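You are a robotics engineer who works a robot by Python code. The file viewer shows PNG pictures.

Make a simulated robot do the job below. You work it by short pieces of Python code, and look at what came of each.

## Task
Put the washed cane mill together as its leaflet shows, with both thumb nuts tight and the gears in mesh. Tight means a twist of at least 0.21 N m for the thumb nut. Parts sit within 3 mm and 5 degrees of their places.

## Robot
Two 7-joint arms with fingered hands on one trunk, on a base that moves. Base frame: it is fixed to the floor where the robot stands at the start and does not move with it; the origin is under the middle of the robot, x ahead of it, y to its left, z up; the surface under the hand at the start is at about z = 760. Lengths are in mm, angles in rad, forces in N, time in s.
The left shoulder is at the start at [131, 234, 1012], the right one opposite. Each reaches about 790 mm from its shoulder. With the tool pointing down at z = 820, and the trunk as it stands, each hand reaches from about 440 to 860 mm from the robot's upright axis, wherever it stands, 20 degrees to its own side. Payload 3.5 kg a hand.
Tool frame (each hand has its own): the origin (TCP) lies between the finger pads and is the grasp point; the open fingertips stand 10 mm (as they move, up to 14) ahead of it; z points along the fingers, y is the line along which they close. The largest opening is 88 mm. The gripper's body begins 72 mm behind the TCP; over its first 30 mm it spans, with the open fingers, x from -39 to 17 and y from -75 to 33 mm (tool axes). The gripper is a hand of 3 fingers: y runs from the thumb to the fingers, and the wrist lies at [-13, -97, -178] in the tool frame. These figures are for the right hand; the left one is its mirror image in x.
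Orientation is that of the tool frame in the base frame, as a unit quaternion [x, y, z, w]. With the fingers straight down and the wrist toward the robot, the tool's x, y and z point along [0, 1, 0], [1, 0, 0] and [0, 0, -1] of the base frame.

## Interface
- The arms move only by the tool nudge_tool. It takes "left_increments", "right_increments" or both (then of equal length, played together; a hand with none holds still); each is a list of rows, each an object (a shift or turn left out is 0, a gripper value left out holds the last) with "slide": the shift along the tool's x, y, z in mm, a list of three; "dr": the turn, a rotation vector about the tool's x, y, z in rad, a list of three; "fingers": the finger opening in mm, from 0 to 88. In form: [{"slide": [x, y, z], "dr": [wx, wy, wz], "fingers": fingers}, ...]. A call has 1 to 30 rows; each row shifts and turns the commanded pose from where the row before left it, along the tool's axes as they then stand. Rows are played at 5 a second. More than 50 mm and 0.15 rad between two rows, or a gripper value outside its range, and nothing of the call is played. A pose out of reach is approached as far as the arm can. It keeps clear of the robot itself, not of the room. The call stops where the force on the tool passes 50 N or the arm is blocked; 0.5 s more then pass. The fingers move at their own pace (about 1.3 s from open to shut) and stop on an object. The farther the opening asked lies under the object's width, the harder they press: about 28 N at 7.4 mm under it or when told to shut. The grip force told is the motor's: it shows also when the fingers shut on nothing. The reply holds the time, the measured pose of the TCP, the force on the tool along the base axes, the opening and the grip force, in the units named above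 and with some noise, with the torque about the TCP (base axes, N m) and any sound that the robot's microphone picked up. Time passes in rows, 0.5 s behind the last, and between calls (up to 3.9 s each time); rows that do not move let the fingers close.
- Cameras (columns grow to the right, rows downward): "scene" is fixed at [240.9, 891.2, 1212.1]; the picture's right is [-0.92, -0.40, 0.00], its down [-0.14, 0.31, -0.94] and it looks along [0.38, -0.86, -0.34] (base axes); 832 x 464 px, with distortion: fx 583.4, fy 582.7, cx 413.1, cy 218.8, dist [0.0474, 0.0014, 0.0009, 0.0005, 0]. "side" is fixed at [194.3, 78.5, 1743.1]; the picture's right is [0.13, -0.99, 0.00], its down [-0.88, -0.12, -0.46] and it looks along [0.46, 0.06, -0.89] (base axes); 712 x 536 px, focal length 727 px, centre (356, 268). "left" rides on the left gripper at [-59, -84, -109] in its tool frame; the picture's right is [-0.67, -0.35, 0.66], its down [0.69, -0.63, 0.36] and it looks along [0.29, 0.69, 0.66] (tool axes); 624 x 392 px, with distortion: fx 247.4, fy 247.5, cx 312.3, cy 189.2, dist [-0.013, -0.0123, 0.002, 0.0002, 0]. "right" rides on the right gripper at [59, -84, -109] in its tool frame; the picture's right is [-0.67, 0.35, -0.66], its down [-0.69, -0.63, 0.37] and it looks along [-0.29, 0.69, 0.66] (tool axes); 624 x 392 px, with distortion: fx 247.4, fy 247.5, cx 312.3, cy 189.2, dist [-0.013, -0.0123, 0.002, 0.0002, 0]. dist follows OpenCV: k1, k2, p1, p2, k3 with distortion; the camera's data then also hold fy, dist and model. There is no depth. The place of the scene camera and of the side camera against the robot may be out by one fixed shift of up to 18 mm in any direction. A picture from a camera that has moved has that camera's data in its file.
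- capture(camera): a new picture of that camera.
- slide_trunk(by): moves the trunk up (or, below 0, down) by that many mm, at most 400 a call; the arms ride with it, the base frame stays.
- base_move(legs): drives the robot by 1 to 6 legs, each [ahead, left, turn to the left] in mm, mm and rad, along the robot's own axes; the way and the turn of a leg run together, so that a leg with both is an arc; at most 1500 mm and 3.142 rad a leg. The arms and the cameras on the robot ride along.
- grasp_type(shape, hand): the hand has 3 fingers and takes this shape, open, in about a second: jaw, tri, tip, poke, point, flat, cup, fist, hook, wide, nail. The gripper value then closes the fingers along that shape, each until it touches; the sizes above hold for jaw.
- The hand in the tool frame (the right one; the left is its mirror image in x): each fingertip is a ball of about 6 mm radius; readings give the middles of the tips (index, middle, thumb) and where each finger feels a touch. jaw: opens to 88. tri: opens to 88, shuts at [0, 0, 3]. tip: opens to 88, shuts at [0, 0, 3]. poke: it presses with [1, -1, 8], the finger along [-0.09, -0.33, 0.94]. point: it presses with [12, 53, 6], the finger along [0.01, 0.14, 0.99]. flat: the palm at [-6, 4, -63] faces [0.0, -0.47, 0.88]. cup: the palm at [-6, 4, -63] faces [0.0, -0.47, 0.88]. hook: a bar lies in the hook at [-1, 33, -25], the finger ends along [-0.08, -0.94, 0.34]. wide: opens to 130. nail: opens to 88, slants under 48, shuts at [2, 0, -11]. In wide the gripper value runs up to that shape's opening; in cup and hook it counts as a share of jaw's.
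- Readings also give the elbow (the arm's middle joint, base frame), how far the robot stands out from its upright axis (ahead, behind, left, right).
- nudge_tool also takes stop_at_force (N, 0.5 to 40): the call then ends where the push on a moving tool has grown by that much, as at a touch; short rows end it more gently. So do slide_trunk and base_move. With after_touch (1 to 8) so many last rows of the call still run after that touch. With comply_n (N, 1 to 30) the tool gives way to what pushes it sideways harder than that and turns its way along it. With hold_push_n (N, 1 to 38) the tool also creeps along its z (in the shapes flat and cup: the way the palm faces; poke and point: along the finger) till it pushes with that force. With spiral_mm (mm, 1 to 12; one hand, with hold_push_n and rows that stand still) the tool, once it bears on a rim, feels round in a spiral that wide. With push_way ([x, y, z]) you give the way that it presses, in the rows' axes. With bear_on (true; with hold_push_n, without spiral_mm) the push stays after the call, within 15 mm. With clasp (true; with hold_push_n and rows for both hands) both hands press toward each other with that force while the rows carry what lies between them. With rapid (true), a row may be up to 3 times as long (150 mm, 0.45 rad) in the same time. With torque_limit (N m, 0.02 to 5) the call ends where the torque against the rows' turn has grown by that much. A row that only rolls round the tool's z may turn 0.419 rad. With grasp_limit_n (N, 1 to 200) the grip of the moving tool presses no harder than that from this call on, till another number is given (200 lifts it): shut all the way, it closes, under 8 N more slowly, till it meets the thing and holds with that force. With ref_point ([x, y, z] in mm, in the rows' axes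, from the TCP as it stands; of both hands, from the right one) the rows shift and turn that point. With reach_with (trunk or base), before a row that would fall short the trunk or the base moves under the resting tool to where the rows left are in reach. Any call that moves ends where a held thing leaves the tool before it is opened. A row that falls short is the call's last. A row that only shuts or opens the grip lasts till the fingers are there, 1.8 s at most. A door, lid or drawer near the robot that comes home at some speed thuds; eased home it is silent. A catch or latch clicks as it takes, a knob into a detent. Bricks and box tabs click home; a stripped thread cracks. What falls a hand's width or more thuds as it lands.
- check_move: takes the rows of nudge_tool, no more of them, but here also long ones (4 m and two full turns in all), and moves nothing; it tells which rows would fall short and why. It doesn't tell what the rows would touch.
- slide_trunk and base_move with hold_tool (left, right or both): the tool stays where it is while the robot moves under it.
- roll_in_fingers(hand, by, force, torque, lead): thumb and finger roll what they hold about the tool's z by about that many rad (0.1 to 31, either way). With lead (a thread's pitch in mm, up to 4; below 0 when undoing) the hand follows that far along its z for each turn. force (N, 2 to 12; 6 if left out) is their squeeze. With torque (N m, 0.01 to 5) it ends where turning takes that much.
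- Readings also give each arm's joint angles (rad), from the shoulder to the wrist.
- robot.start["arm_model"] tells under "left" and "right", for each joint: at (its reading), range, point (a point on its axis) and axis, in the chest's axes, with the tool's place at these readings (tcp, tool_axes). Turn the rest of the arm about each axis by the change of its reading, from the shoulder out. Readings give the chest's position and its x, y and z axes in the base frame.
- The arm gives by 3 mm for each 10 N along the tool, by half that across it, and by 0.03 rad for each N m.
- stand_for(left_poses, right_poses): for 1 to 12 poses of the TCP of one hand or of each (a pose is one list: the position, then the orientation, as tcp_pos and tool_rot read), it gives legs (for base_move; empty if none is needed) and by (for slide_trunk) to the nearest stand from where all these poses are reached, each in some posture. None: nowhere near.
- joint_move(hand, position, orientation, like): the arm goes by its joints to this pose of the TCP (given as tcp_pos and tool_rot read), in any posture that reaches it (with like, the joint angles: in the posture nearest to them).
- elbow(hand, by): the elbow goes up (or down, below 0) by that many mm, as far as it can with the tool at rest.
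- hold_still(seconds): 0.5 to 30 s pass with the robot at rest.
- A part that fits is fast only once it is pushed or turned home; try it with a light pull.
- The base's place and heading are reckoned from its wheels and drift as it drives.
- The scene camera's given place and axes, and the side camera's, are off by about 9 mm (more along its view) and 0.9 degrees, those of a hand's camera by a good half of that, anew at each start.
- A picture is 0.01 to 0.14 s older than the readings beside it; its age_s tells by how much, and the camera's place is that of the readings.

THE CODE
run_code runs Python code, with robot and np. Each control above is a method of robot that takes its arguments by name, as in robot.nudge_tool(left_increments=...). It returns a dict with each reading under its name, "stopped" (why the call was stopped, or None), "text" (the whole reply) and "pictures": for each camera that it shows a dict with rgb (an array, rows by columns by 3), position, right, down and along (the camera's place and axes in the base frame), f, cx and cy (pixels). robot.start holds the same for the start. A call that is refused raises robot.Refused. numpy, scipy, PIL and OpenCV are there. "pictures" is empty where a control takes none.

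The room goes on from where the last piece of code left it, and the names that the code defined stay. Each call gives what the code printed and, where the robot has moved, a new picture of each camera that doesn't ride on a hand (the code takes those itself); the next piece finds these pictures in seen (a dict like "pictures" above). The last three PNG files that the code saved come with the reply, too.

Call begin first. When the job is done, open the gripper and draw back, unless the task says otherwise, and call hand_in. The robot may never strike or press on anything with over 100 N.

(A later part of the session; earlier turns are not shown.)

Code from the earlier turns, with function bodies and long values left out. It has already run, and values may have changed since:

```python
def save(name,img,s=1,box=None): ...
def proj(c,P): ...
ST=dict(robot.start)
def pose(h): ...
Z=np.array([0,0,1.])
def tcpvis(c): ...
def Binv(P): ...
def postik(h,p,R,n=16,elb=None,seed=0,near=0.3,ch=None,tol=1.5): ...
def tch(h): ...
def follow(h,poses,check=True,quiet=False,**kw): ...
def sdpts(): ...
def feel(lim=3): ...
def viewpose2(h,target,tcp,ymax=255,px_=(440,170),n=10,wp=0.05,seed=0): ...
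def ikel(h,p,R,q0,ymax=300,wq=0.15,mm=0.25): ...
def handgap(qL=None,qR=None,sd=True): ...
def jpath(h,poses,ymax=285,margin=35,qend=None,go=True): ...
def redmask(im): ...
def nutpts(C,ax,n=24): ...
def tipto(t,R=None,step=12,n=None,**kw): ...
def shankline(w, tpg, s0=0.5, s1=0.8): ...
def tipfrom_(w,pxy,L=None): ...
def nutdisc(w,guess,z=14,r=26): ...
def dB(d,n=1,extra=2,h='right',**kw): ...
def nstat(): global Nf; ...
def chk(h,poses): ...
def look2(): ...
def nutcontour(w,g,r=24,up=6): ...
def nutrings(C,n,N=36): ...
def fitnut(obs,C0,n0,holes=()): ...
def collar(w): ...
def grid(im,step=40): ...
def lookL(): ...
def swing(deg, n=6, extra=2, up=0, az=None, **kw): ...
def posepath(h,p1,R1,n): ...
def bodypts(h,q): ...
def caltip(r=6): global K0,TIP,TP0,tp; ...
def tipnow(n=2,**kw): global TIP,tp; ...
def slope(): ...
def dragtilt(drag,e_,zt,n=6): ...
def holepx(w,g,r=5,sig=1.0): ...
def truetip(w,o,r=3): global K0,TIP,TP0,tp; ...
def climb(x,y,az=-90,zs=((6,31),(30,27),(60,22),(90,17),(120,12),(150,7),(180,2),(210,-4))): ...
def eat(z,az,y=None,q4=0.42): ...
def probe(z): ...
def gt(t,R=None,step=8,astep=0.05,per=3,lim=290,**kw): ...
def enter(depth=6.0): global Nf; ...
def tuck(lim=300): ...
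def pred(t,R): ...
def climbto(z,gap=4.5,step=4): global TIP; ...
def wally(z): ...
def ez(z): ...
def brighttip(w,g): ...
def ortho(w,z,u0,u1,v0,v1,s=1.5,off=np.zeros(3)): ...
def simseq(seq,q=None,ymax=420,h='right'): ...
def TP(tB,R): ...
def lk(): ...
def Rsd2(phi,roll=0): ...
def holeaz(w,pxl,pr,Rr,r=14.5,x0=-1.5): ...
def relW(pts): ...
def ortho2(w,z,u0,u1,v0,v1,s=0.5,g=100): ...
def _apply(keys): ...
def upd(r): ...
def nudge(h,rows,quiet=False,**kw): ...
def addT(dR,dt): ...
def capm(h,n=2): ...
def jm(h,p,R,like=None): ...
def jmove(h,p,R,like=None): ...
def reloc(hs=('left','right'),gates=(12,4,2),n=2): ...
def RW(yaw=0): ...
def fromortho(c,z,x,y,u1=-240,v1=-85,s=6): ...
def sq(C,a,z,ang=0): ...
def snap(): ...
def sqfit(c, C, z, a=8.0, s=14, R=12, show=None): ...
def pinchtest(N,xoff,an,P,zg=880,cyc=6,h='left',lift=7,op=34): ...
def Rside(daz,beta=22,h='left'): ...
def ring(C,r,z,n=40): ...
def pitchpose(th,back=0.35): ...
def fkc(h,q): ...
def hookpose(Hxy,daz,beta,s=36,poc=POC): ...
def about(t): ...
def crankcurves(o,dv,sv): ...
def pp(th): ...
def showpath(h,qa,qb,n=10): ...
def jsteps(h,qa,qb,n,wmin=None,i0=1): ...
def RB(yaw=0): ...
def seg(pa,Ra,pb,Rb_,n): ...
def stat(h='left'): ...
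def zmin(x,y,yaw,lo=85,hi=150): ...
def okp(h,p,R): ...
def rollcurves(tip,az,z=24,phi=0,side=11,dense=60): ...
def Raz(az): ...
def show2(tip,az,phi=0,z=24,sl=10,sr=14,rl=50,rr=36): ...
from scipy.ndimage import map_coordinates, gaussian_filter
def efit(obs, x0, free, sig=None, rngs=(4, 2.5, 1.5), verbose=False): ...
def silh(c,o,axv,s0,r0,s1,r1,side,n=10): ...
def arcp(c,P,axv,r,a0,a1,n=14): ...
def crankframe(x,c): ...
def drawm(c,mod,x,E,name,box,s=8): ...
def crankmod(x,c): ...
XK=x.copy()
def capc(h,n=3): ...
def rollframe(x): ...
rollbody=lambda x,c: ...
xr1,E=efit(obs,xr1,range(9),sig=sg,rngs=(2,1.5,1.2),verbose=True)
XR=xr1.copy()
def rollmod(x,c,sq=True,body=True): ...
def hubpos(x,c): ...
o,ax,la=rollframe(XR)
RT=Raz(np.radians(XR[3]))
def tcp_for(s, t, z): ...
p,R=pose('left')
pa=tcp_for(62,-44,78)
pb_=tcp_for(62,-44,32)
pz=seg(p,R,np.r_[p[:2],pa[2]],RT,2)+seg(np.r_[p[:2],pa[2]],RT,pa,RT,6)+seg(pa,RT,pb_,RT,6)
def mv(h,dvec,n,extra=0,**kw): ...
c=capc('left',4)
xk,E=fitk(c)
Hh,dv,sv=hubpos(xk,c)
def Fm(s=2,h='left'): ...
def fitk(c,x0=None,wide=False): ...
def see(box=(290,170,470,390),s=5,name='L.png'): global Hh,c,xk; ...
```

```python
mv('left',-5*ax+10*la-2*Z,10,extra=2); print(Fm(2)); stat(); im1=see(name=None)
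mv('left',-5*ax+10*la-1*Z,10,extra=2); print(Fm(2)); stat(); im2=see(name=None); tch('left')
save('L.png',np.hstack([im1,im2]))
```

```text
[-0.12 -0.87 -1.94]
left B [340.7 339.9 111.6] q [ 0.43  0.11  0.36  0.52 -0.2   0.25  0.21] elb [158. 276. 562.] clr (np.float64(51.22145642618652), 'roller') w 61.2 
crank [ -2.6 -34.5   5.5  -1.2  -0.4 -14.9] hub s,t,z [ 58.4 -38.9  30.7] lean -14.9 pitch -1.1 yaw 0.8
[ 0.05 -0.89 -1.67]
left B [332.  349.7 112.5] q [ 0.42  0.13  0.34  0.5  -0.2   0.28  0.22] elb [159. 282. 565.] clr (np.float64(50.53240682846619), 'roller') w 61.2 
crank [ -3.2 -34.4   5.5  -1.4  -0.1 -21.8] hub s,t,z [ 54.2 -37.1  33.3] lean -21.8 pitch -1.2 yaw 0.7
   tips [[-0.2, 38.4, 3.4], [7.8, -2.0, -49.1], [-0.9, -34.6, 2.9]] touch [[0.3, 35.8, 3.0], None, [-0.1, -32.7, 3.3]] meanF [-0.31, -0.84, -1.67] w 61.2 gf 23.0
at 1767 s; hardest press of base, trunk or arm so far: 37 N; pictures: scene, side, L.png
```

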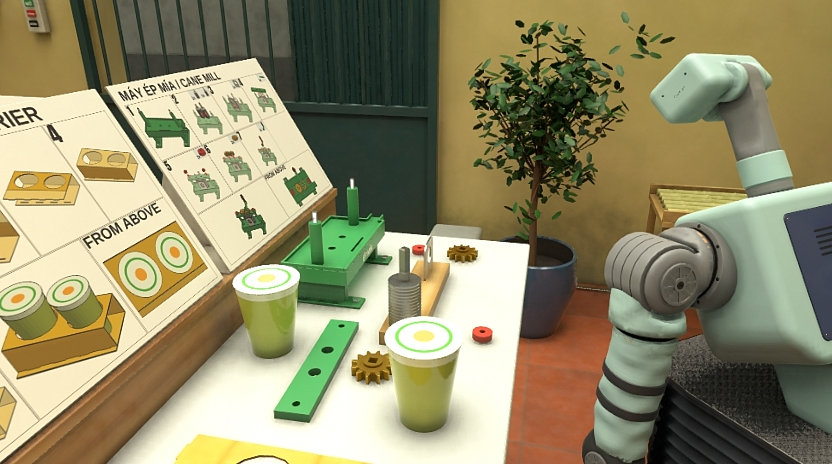

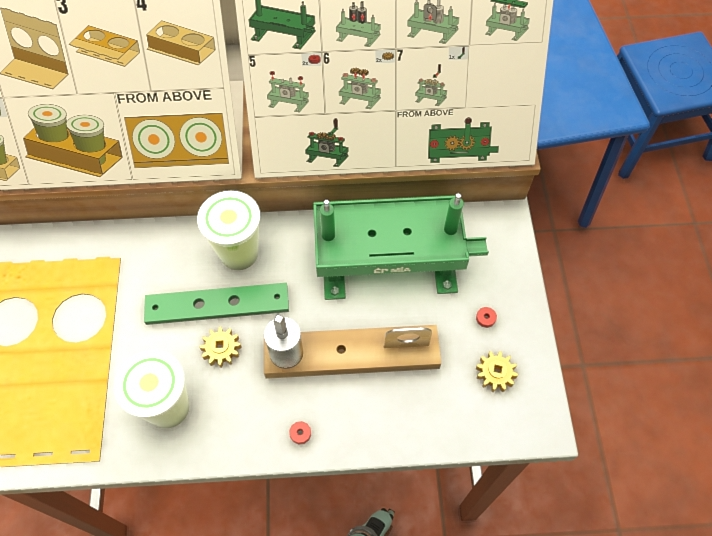

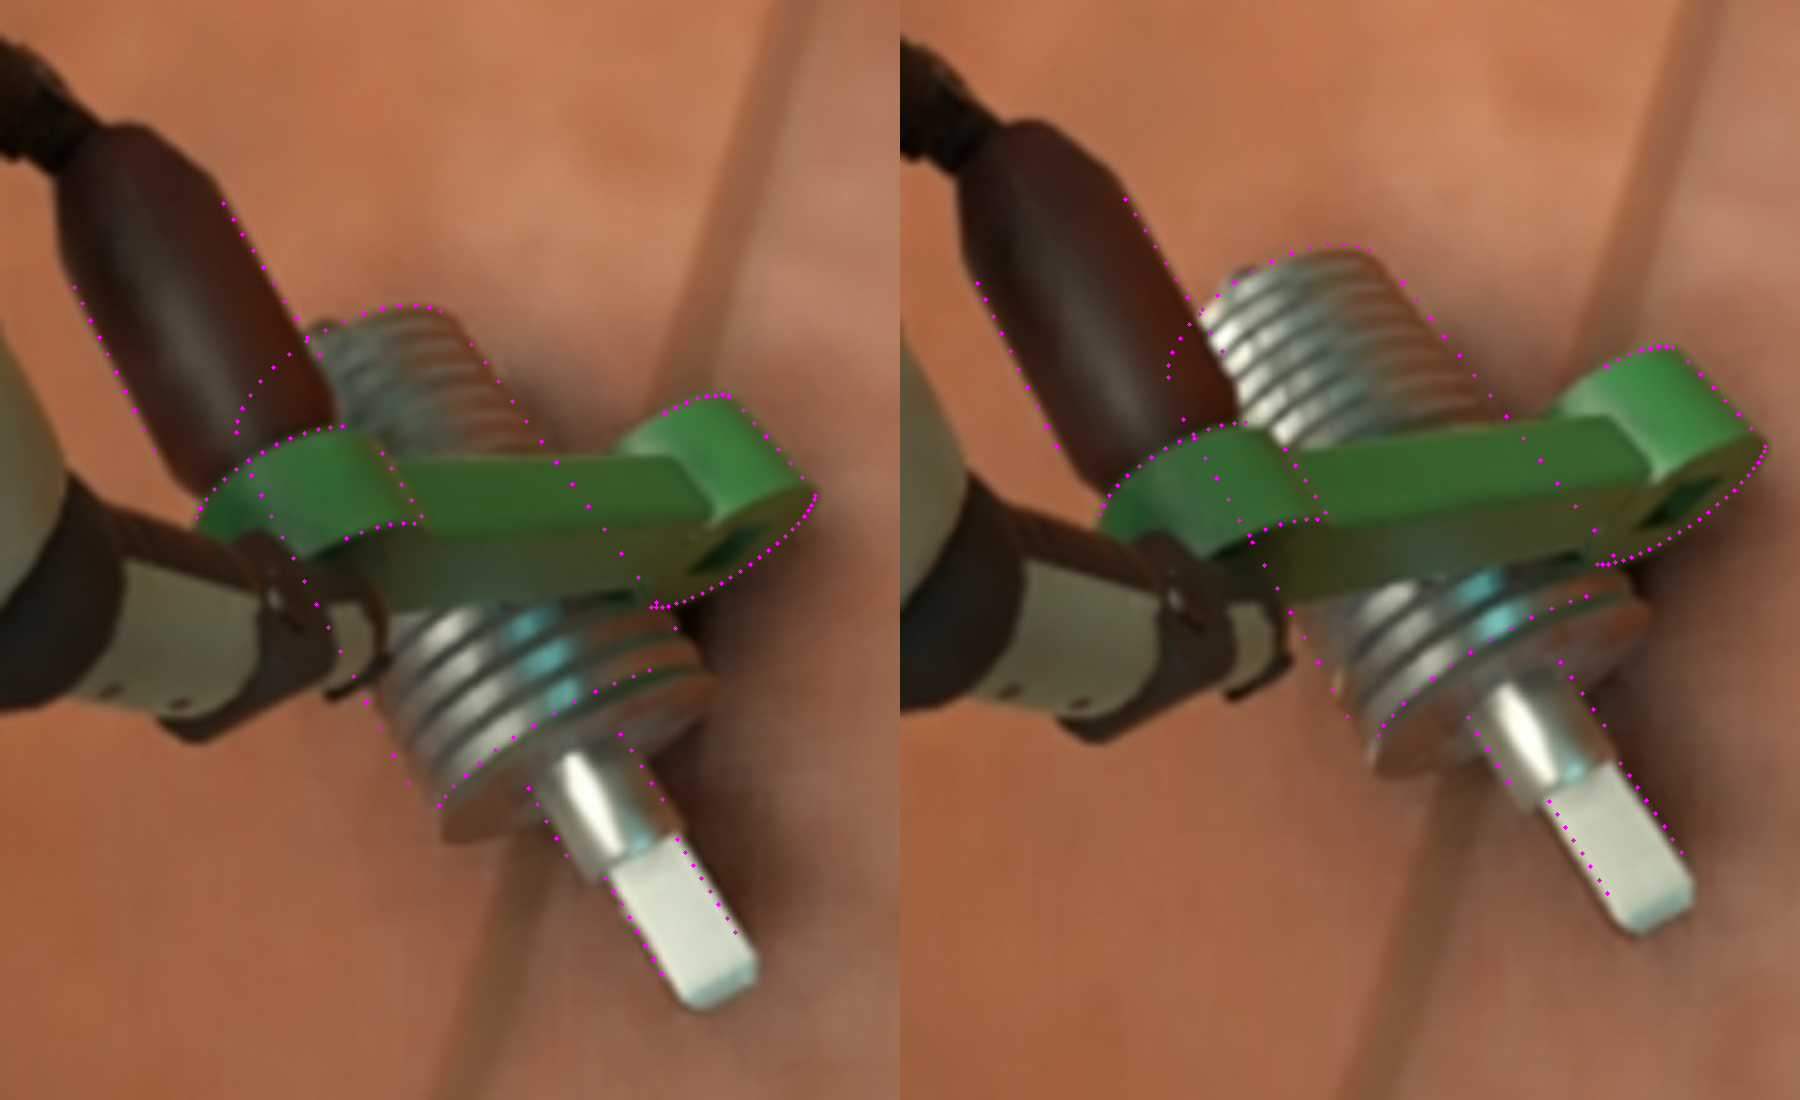

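```python
nudge('left',[{'fingers':0},{},{}],quiet=True,grasp_limit_n=14)
mv('left',-3*la,2); mv('left',40*Z,5); see(name=None)
o,ax,la=rollframe(XR)
dvec=(50-(Hh-o)@ax)*ax+(44-(Hh-o)@la)*la
mv('left',dvec,8); see(name=None); stat()
mv('left',(40-Hh[2])*Z,6,extra=2,stop_at_force=2); im1=see(name=None); stat()
if not ST['stopped']:
    mv('left',-22*la,11,extra=2); im2=see(name=None); stat(); save('L.png',np.hstack([im1,im2]))
```

```text
crank [ -2.1 -34.8   5.5  -1.3  -0.1  -8.8] hub s,t,z [ 53.4 -20.9  68.8] lean -8.6 pitch -1.1 yaw 0.3
crank [ -2.1 -34.7   5.5  -1.4  -0.6  -8.6] hub s,t,z [49.9 43.2 68.4] lean -8.4 pitch -1.3 yaw 0.8
left B [310.4 408.5 151.3] q [ 0.18  0.28  0.09  0.89 -0.03  0.07  0.45] elb [ 86. 328. 584.] clr (np.float64(90.97595210090303), 'roller') w 64.4 
crank [ -2.1 -34.8   5.5  -1.5  -0.9  -8.7] hub s,t,z [51.  43.7 39.4] lean -8.6 pitch -1.3 yaw 1.2
left B [311.  406.6 123.4] q [ 0.34  0.28  0.12  0.54 -0.08  0.29  0.36] elb [141. 320. 572.] clr (np.float64(62.60567496105173), 'roller') w 64.6 
crank [ -0.9 -34.7   5.5  -0.3  -0.6 -24.9] hub s,t,z [49.6  1.6 46. ] lean -24.8 pitch 0.0 yaw 0.7
left B [316.7 386.5 124.7] q [ 0.32  0.22  0.17  0.61 -0.08  0.23  0.31] elb [132. 307. 573.] clr (np.float64(62.2619063005242), 'roller') w 63.5
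at 1777 s; hardest press of base, trunk or arm so far: 37 N; pictures: scene, side, L.png
```

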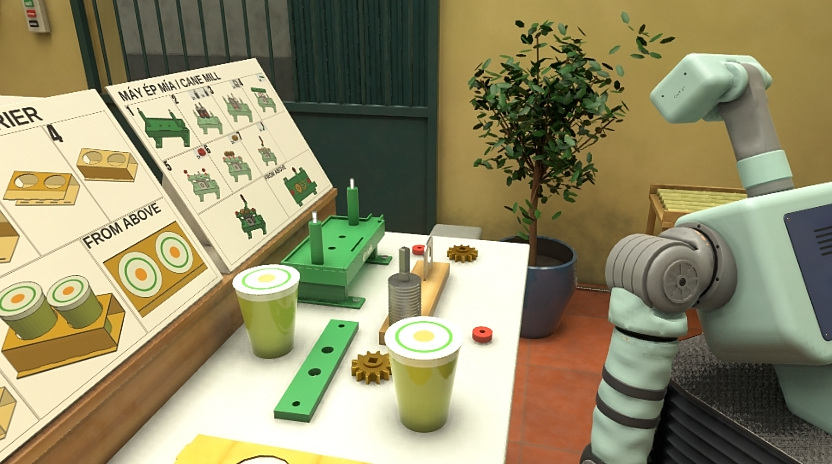

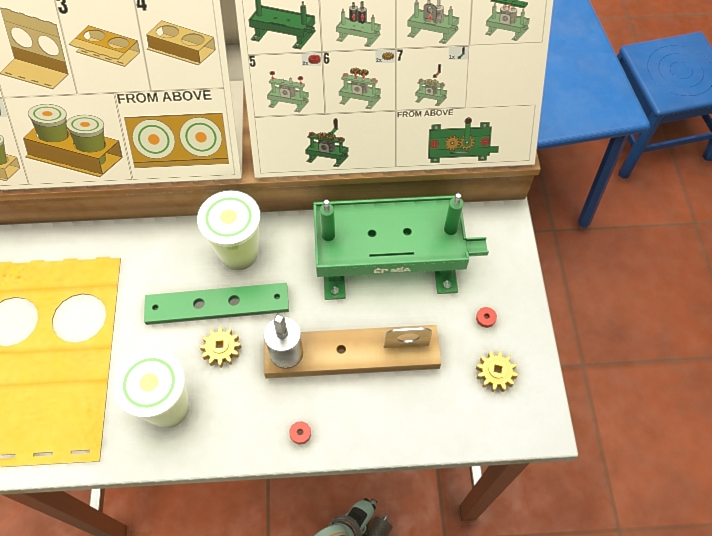

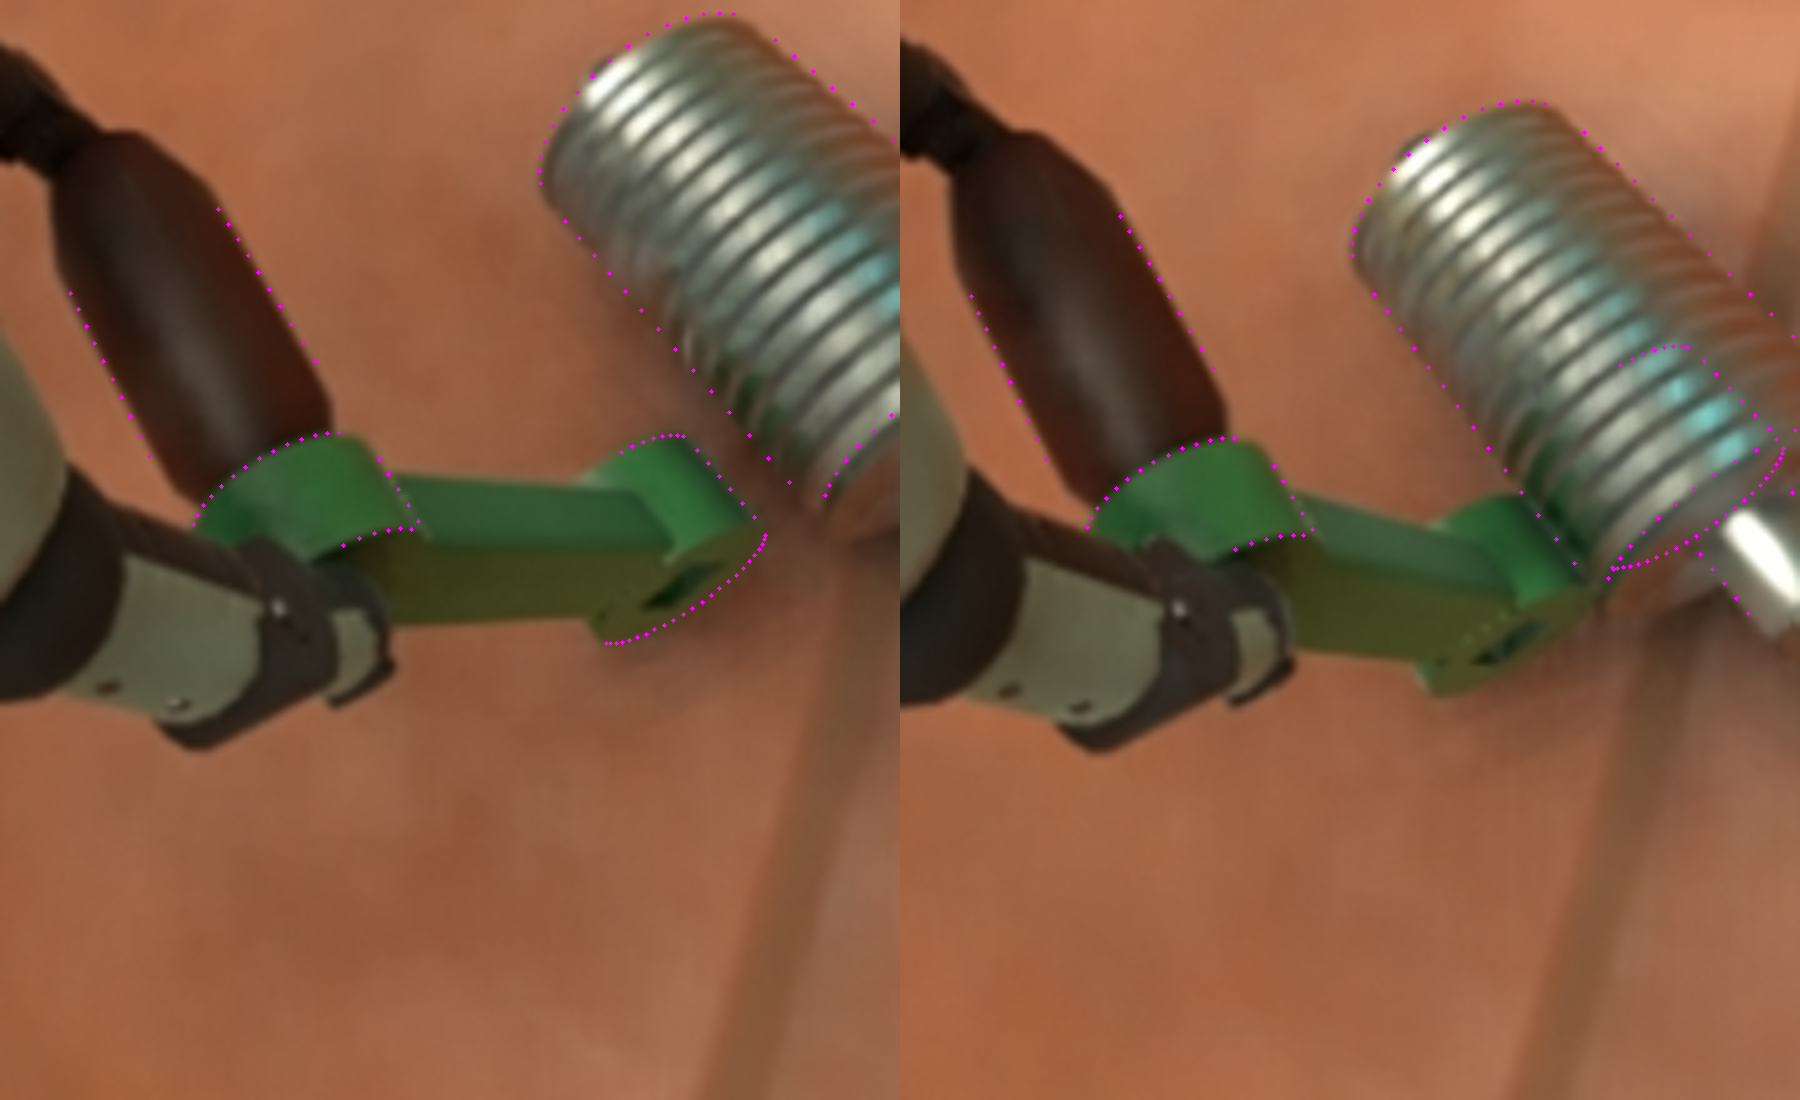

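```python
def fitk(c,x0=None):
    c['tool']=tcpvis(c); x0=(XK if x0 is None else x0).copy(); x0[2]=5.5; x0[0]=0
    im=c['rgb'].astype(float); gr=gaussian_filter(np.clip((im[...,1]-np.maximum(im[...,0],im[...,2]))/(im[...,1]+20),0,0.2),1.0); sc=[]
    angs=np.arange(-35,36,1.0)
    for a_ in angs:
        y=x0.copy(); y[5]=a_; o_,dv,sv,av=crankframe(y,c); Hc=o_+80.2*dv
        pin=np.vstack([arcp(c,Hc+s*sv,sv,13,10,80,8) for s in (3,8,13)]); pout=np.vstack([arcp(c,Hc+s*sv,sv,18,80,100,3) for s in (3,8,13)])
        f=lambda P:map_coordinates(gr,proj(c,P).T[::-1],order=1).mean()
        sc.append(f(pin)-f(pout))
    x0[5]=angs[int(np.argmax(sc))]
    x,E=efit([(c,crankmod)],x0,[0,1,3,4,5],sig=[1.5,1.0,1.5,2,2,20,1,1,1,1,1],rngs=(3,2,1.5)); return x,E[0]
mv('left',4*la,2); mv('left',40*Z,4); see(name=None)
RY=Raz(np.radians(XR[3]+75))
def tcp_hub(s,t,z,R): 
    o,ax,la=rollframe(XR); return np.r_[o[:2],0]+s*ax+t*la+19*R[:,1]+(z+85)*Z
p,R=pose('left'); pa=tcp_hub(58,-38,80,RY); pb_=tcp_hub(58,-38,35,RY); print(Binv(pb_))
pz=seg(p,R,pa,RY,14)+seg(pa,RY,pb_,RY,5)
print(chk('left',pz+seg(pb_,RY,pb_+24*la,RY,3)))
```

```text
crank [ -2.6 -34.8   5.5  -1.4  -0.8  -7. ] hub s,t,z [52.1 28.  78.9] lean -6.9 pitch -1.1 yaw 1.1
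[328.61 333.06 120.  ]
ok
at 1779 s; hardest press of base, trunk or arm so far: 37 N; pictures: scene, side
```

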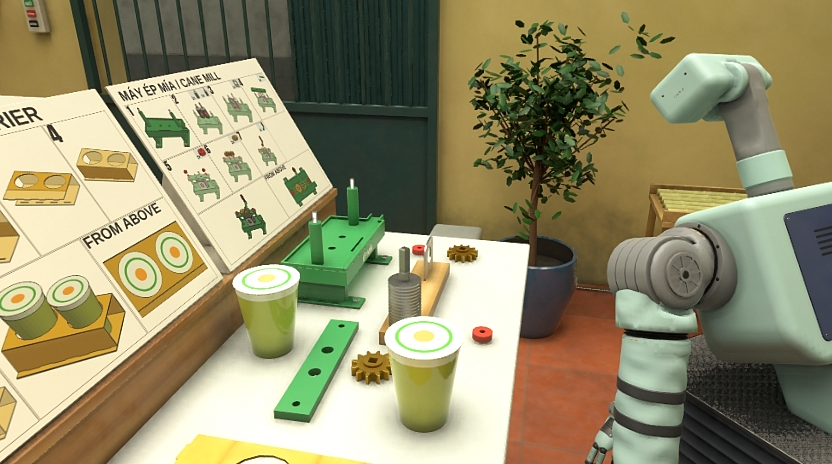

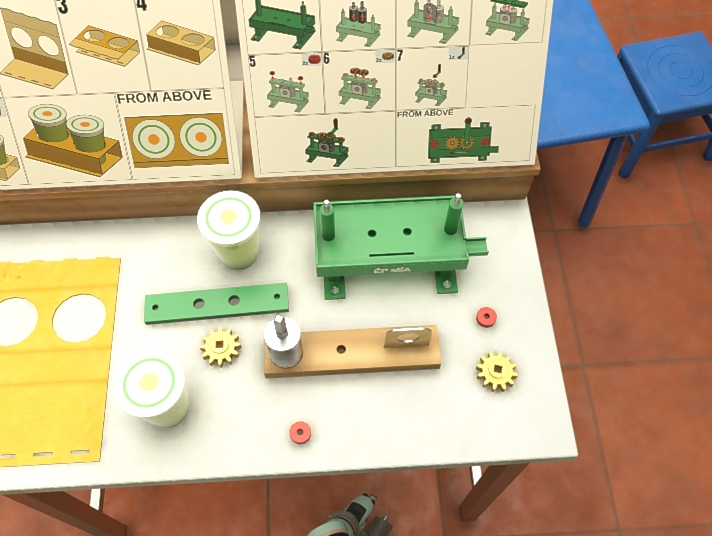

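```python
im0=drawm(c,lambda x,c:rollmod(XR,c)+crankmod(xk,c),None,None,None,(290,170,470,390),s=5)
follow('left',pz[:14],quiet=True); stat()
if not ST['stopped']:
    follow('left',pz[14:],quiet=True,stop_at_force=2); stat()
im1=see(name=None); save('L.png',np.hstack([im0,im1]))
save('R.png',capm('right')['rgb'][0:200,150:400],s=4)
```

```text
left B [327.1 332.7 165.3] q [ 0.34  0.1  -0.08  1.02 -0.31 -1.27  2.57] elb [135. 260. 565.] clr (np.float64(72.06874539587264), 'legFR') w 64.1 
left B [329.1 333.2 121.4] q [ 0.59  0.1  -0.14  0.47 -0.44 -1.04  2.78] elb [209. 248. 566.] clr (np.float64(58.57758976369274), 'roller') w 64.1 
crank [ -2.3 -34.8   5.5  -1.5  -0.3  -4.6] hub s,t,z [ 67.5 -36.8  35. ] lean 0.5 pitch -1.7 yaw 75.3
at 1786 s; hardest press of base, trunk or arm so far: 37 N; pictures: scene, side, L.png, R.png
```

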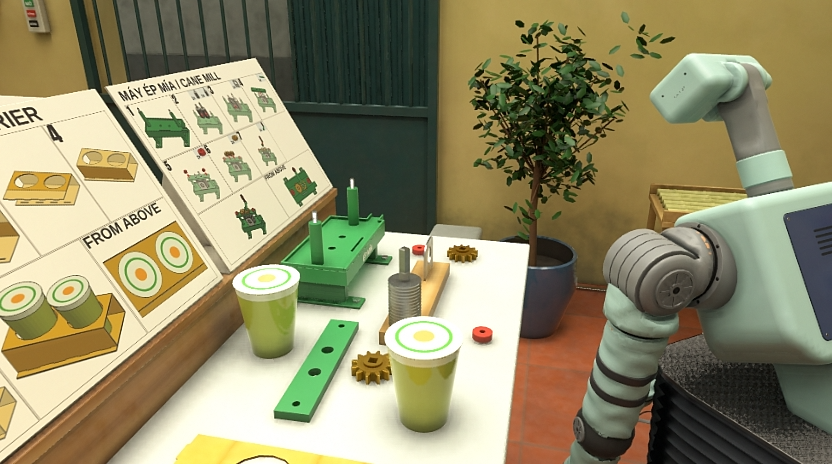

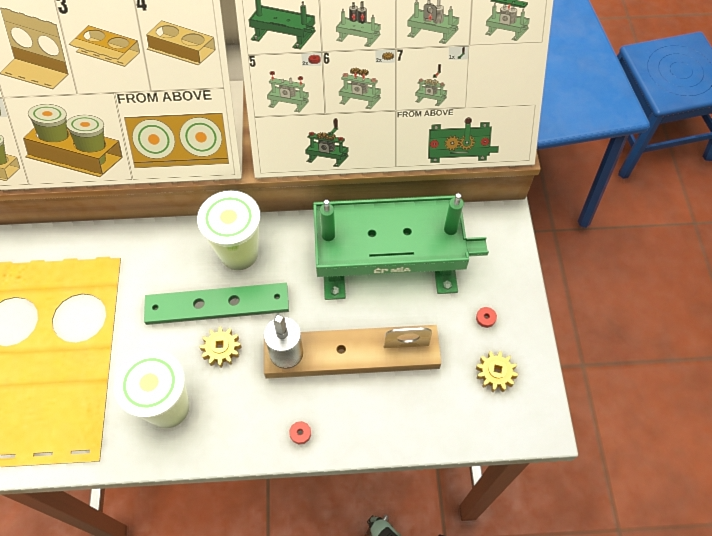

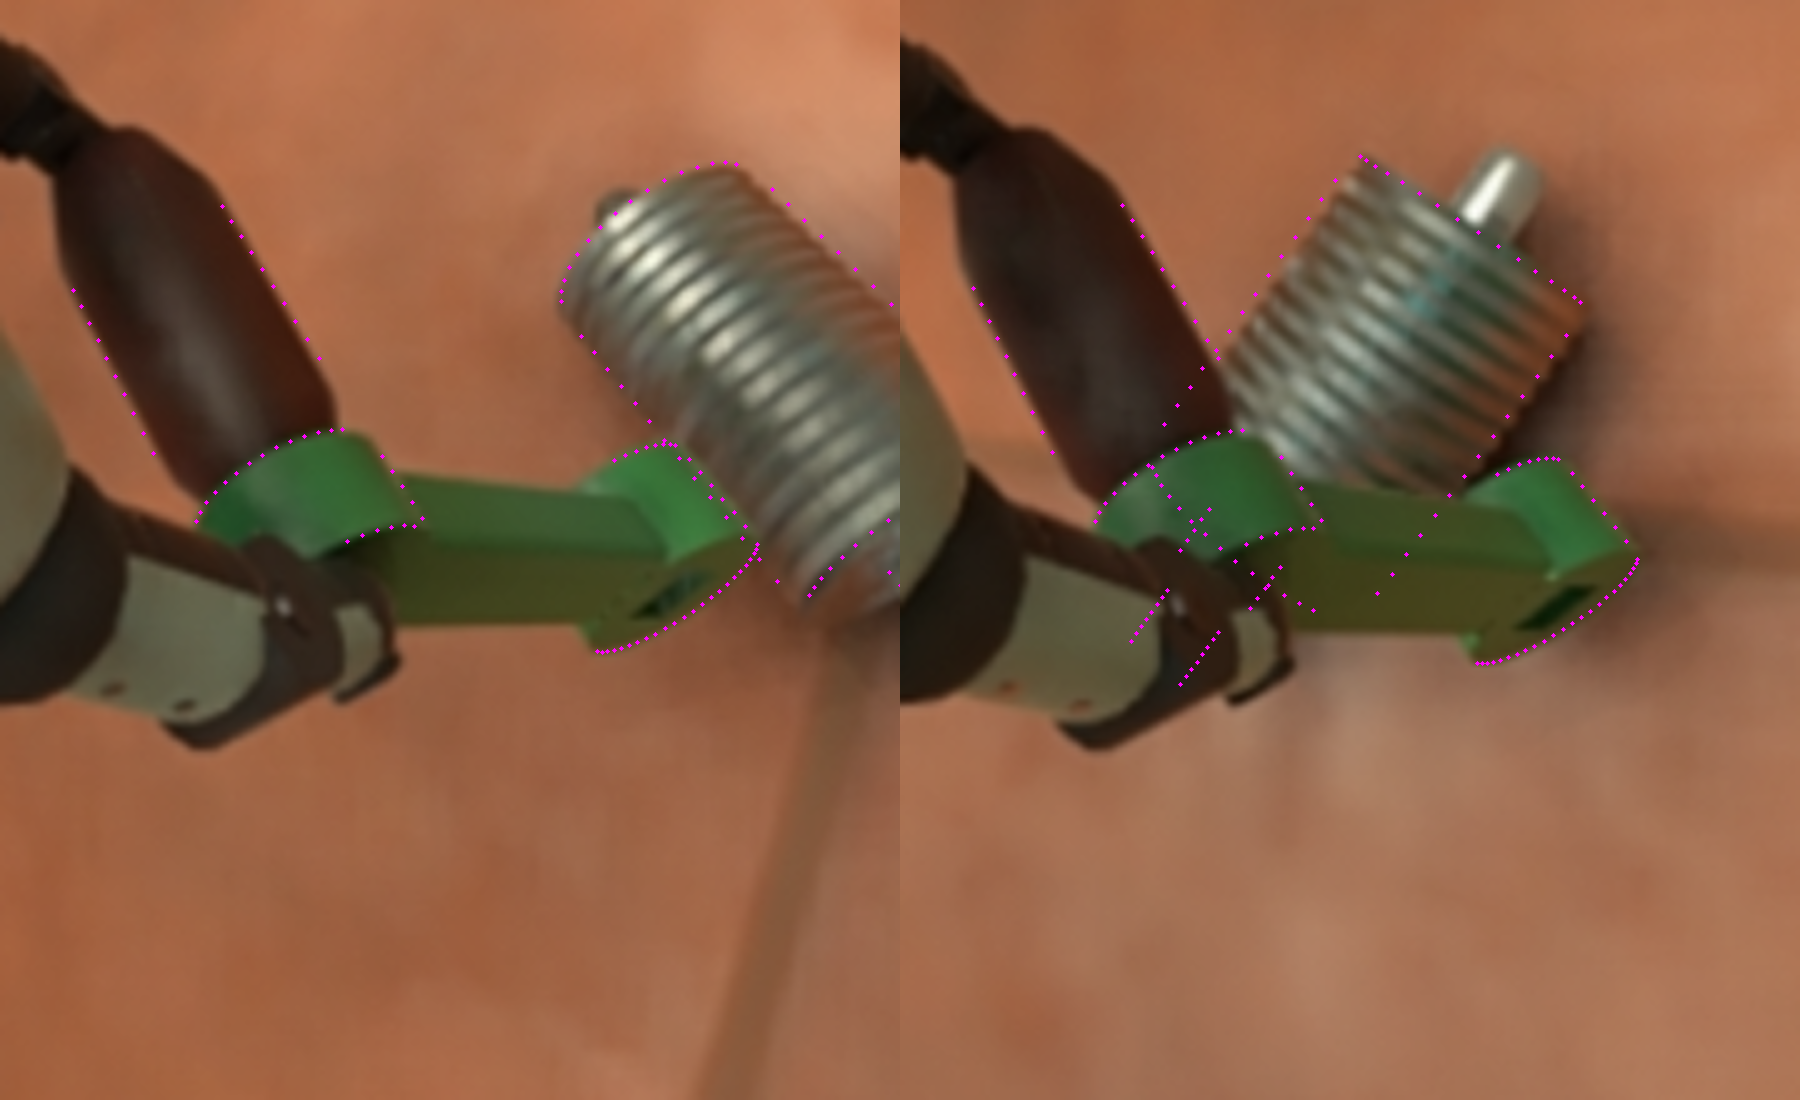

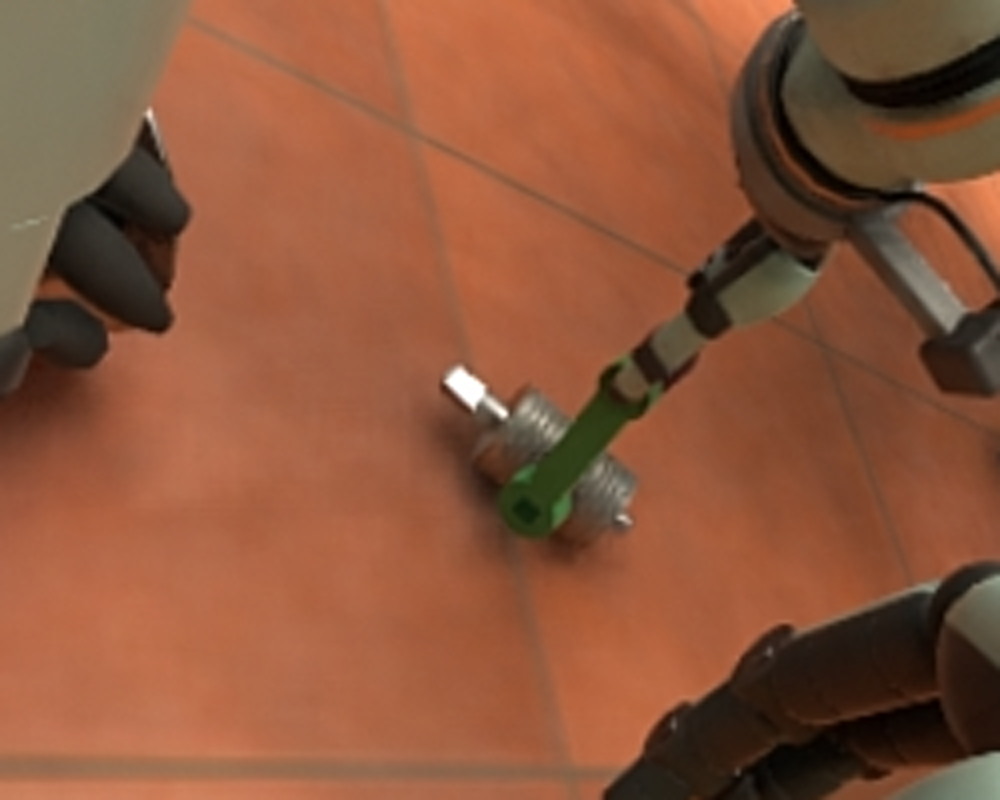

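```python
def rollvis(x,c):  # features seen past the crank in this turned view
    o,ax,la=rollframe(x); im=c['rgb'].astype(float); rb,Lb,sj=x[4],x[5],x[6]
    return [(silh(c,o,ax,sj+Lb+2,6,sj+Lb+9,6,1,5),im,12),(silh(c,o,ax,sj+Lb+2,6,sj+Lb+9,6,-1,5),im,12),(arcp(c,o+(sj+Lb)*ax,ax,rb-0.5,-70,-25,6),im,15),(arcp(c,o+(sj+Lb)*ax,ax,rb-0.5,25,70,6),im,15)]
p00=pose('left')[0]
mv('left',8*la,4,extra=1); print(Fm(1))
ims=[]
for i in range(8):
    mv('left',2*la,3,extra=1); F=Fm(1); print(i,round((pose('left')[0]-p00)@la,1),F,ST['stopped'])
    cc=capm('left',2); ims.append(cc['rgb'][170:310,330:450])
    if abs(F[1])>4.5 or ST['stopped']: break
while len(ims)<8: ims.append(ims[0]*0)
save('L.png',np.vstack([np.hstack(ims[:4]),np.hstack(ims[4:])]),s=4)
```

```text
[-0.11  0.28 -1.62]
0 10.5 [-0.28 -1.3  -1.6 ] None
1 10.8 [-0.14 -1.85 -1.3 ] None
2 12.3 [-0.06 -0.14 -1.84] None
3 14.8 [-0.01  0.05 -1.76] None
4 18.4 [ 0.24  0.05 -1.8 ] None
5 18.1 [-0.01 -0.08 -1.62] None
6 20.9 [ 0.26  0.07 -2.04] None
7 22.4 [ 0.12 -0.12 -1.99] None
at 1804 s; hardest press of base, trunk or arm so far: 37 N; pictures: scene, side, L.png
```

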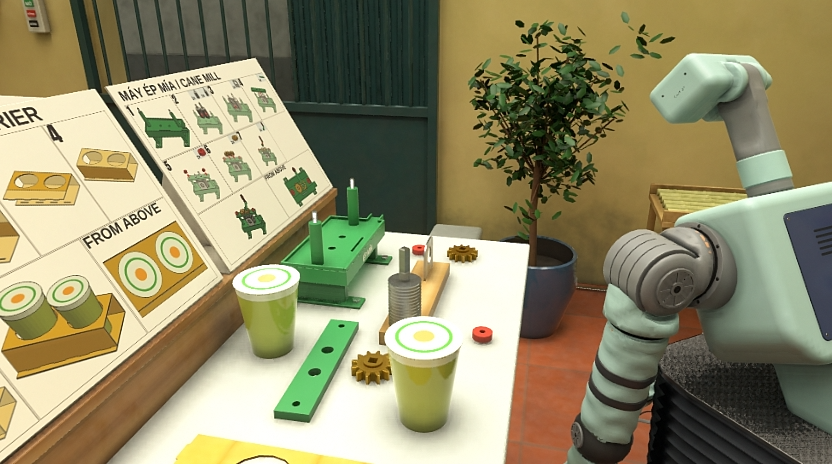

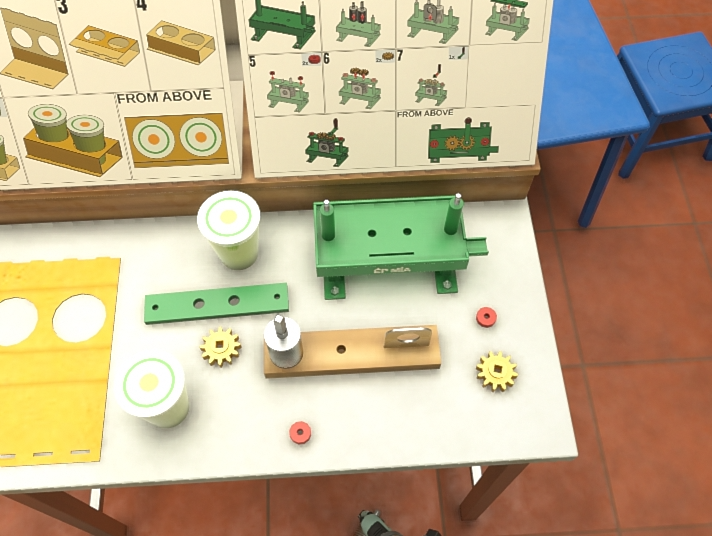

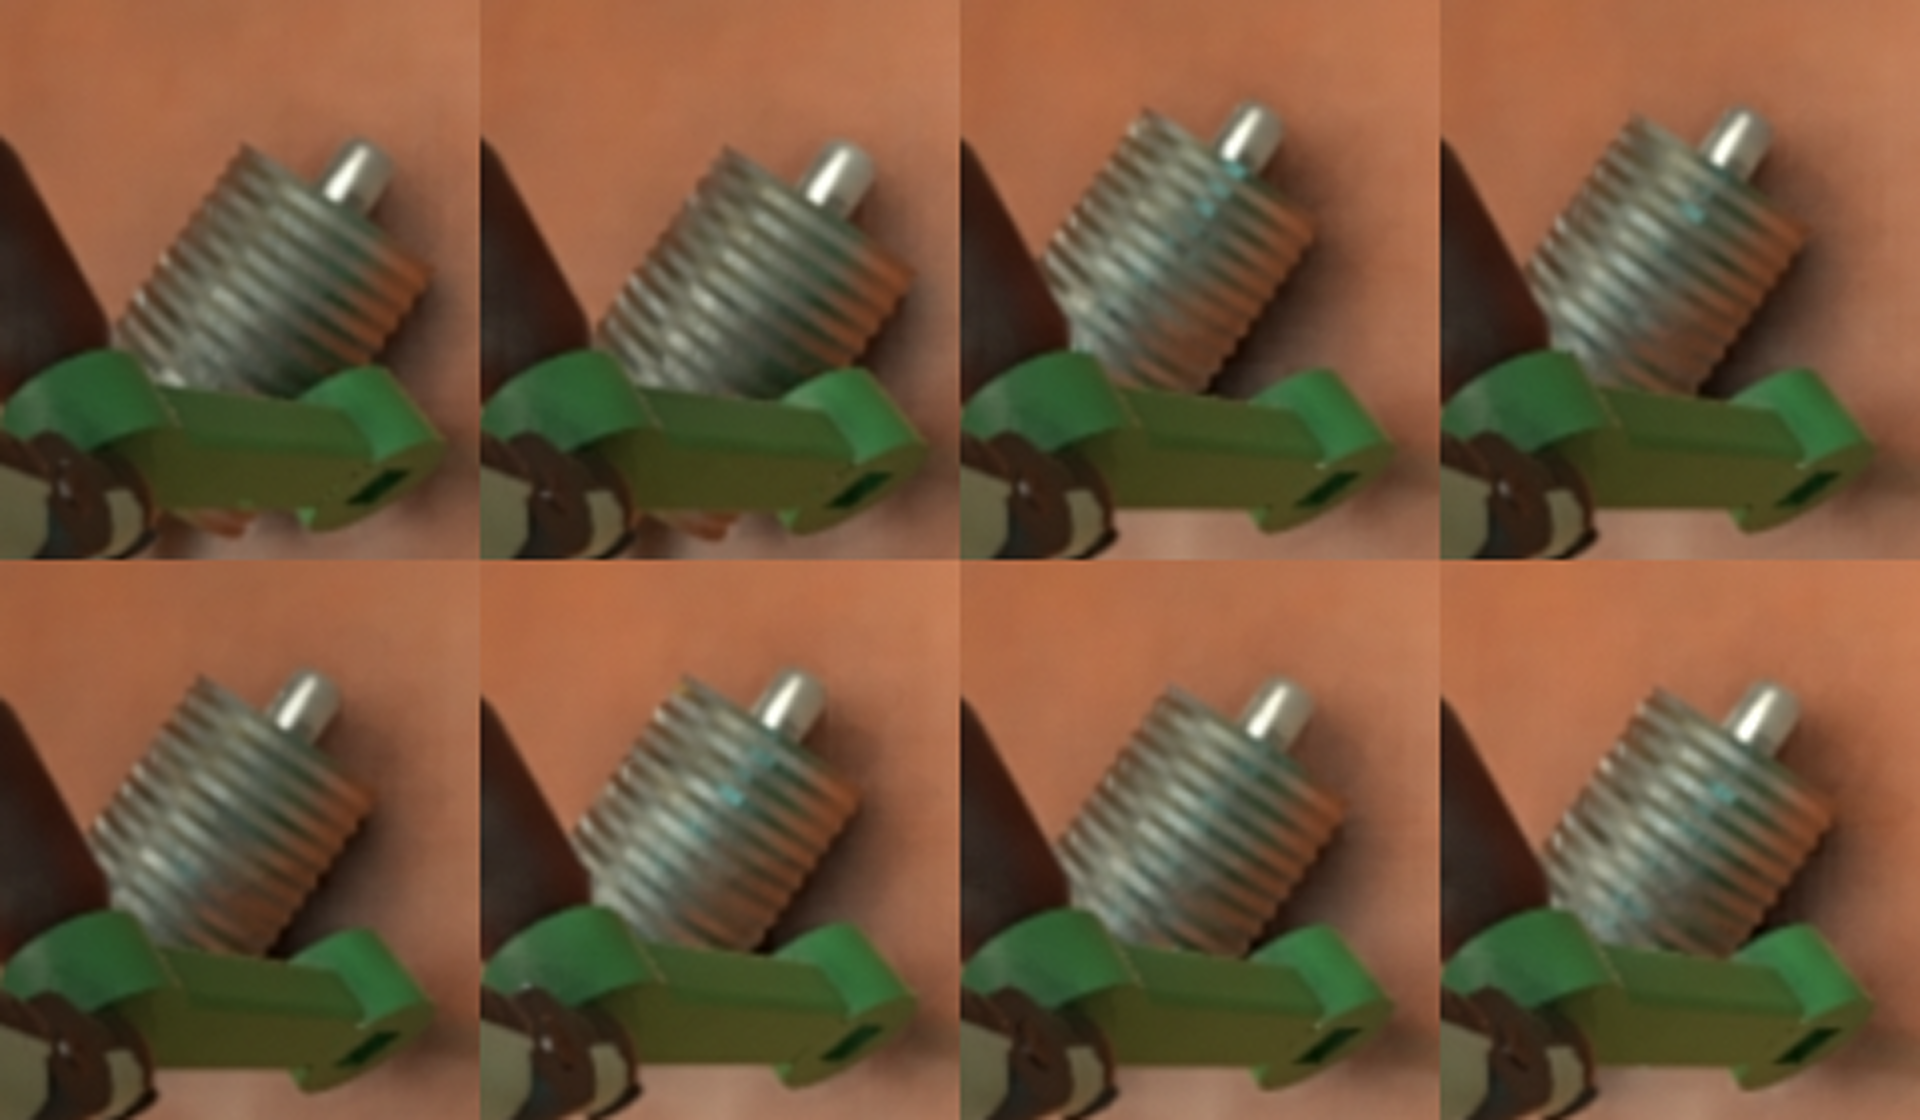

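```python
p,R=pose('left')
o,ax,la=rollframe(XR); XR0=XR.copy(); XR[:3]+=27*la
pa=tcp_hub(-8,35,66,RT)
pz=seg(p,R,p+42*Z,R,4)+seg(p+42*Z,R,pa,RT,14)
follow('left',pz,quiet=True); stat()
def fitroll(views,x0,free=(0,1,3,7),sq=True):
    mod=rollmod if sq else rollbody
    x,E=efit([(c,mod) for c in views],x0,[f for f in free if f!=7],sig=[5,5,3,3,1,2,2,15,0.5],rngs=(4,2.5))
    x,E=efit([(c,mod) for c in views],x,free,sig=[5,5,3,3,1,2,2,15,0.5],rngs=(2,1.5),verbose=True); return x,E
c=capc('left',4); uv=proj(c,np.array([XR[:3]+50*ax]))[0]; b=(int(uv[0])-65,int(uv[1])-65,int(uv[0])+65,int(uv[1])+65)
x1,E=fitroll([c],XR,(0,1,3),sq=False); print(x1,(x1[:3]-XR0[:3])@la,(x1[:3]-XR0[:3])@ax)
drawm(c,rollbody,x1,E[0],'L.png',b,s=8);
```

```text
left B [252.2 394.3 153.8] q [ 0.18  0.61 -0.75  0.94 -1.29 -0.57  2.8 ] elb [ 95. 397. 614.] clr (np.float64(55.361788568099186), 'table') w 65.8 
n 57 med 0.1
[368.07 117.37  24.3  -23.19  23.65  68.27  35.17  30.05  11.37] 22.71323830552721 -0.8809089972245134
at 1808 s; hardest press of base, trunk or arm so far: 37 N; pictures: scene, side, L.png
```

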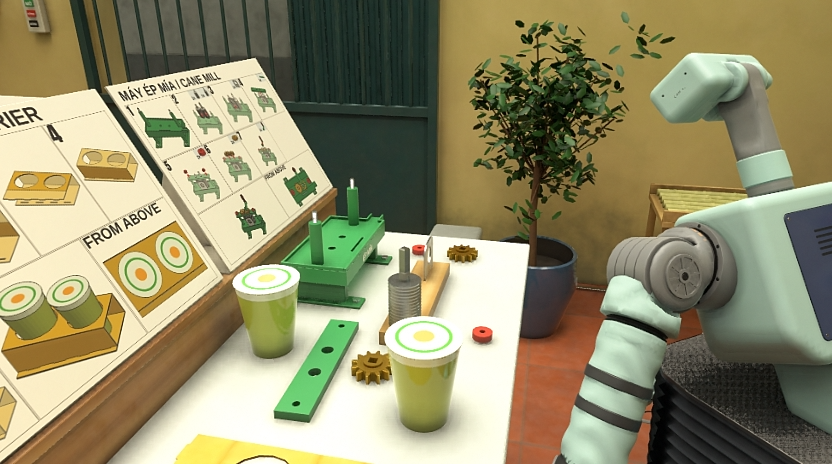

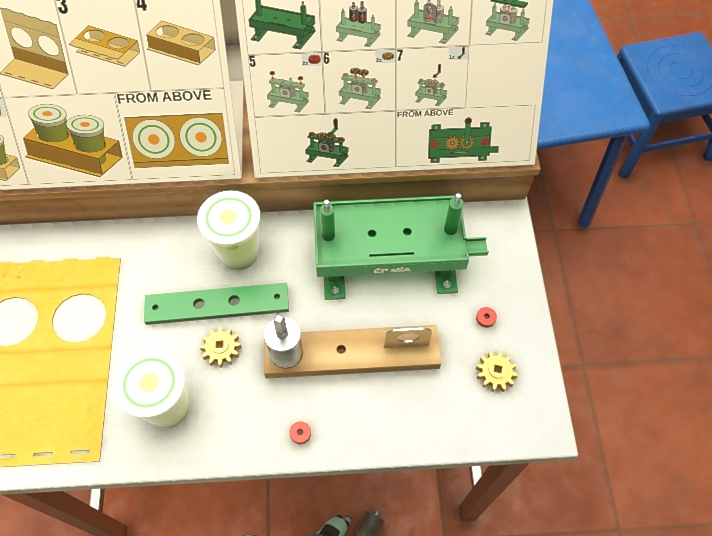

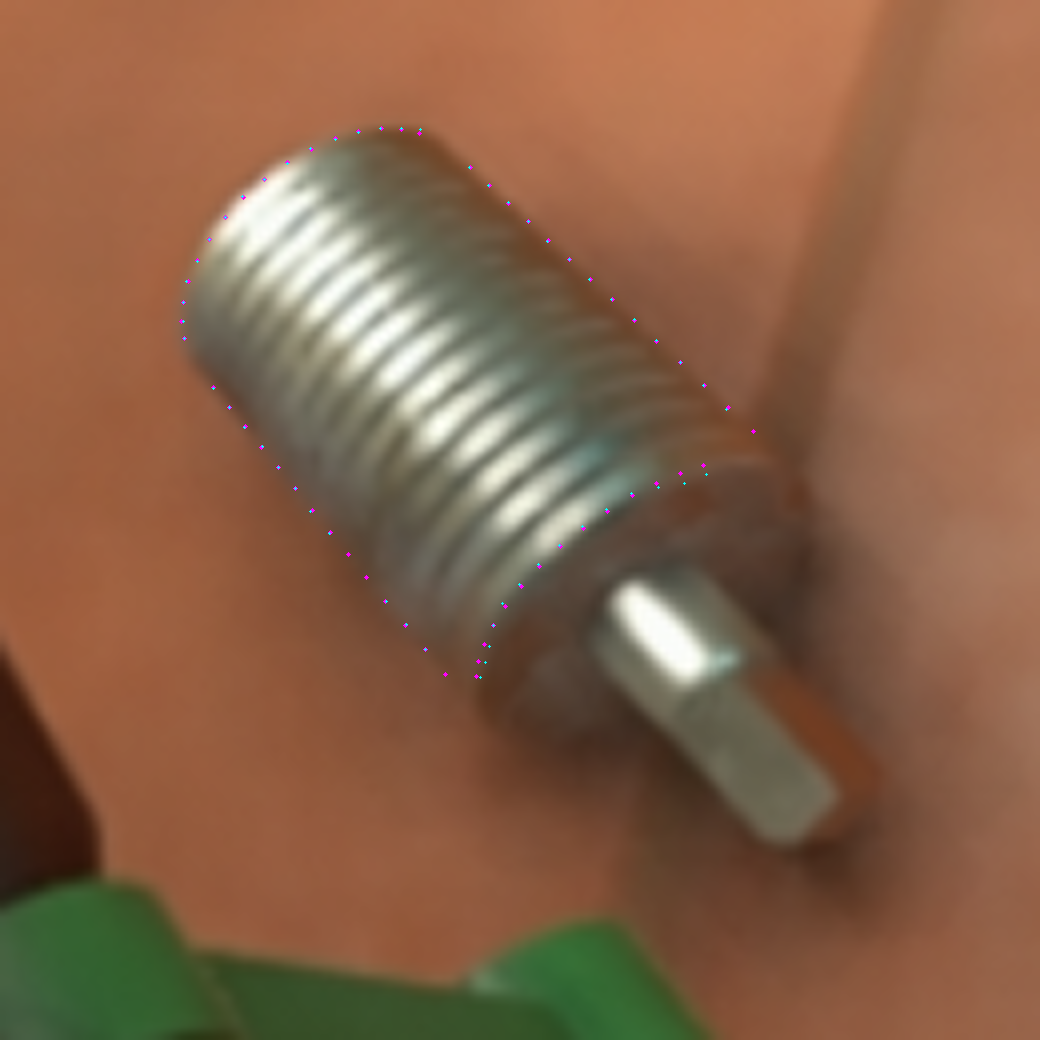

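```python
XR=x1.copy(); XR[7]=-25; o,ax,la=rollframe(XR)
pa=tcp_hub(50,-36,80,RY); pb_=tcp_hub(50,-36,35,RY); print(Binv(pb_))
sol=postik('left',pa,RY,n=40)
for s in sol[:14]: print(round(float(s[0]),2),np.round(s[1],2),np.round(Binv(s[3])))
```

```text
[312.52 353.95 120.  ]
-1.15 [ 0.32  0.09 -0.    1.01 -0.37 -1.2   2.51] [124. 263. 566.]
-0.45 [ 0.33  0.23 -0.25  1.01  2.26  1.3  -1.19] [132. 296. 569.]
-0.35 [ 0.32  0.08  0.03  1.01  2.09  1.19 -1.3 ] [124. 259. 566.]
0.04 [ 1.05  0.54 -2.12  1.02  1.04 -1.17 -2.66] [320. 335. 619.]
0.12 [ 1.11  0.5  -2.27  1.02 -2.62  1.1  -0.06] [332. 322. 622.]
0.5 [ 0.98 -0.35  1.97  1.02 -2.16 -0.24  2.1 ] [255. 131. 596.]
0.84 [ 1.05 -0.32  2.14  1.02  0.44  0.18 -0.83] [272. 134. 601.]
at 1808 s; hardest press of base, trunk or arm so far: 37 N; pictures: none, as the robot has not moved
```

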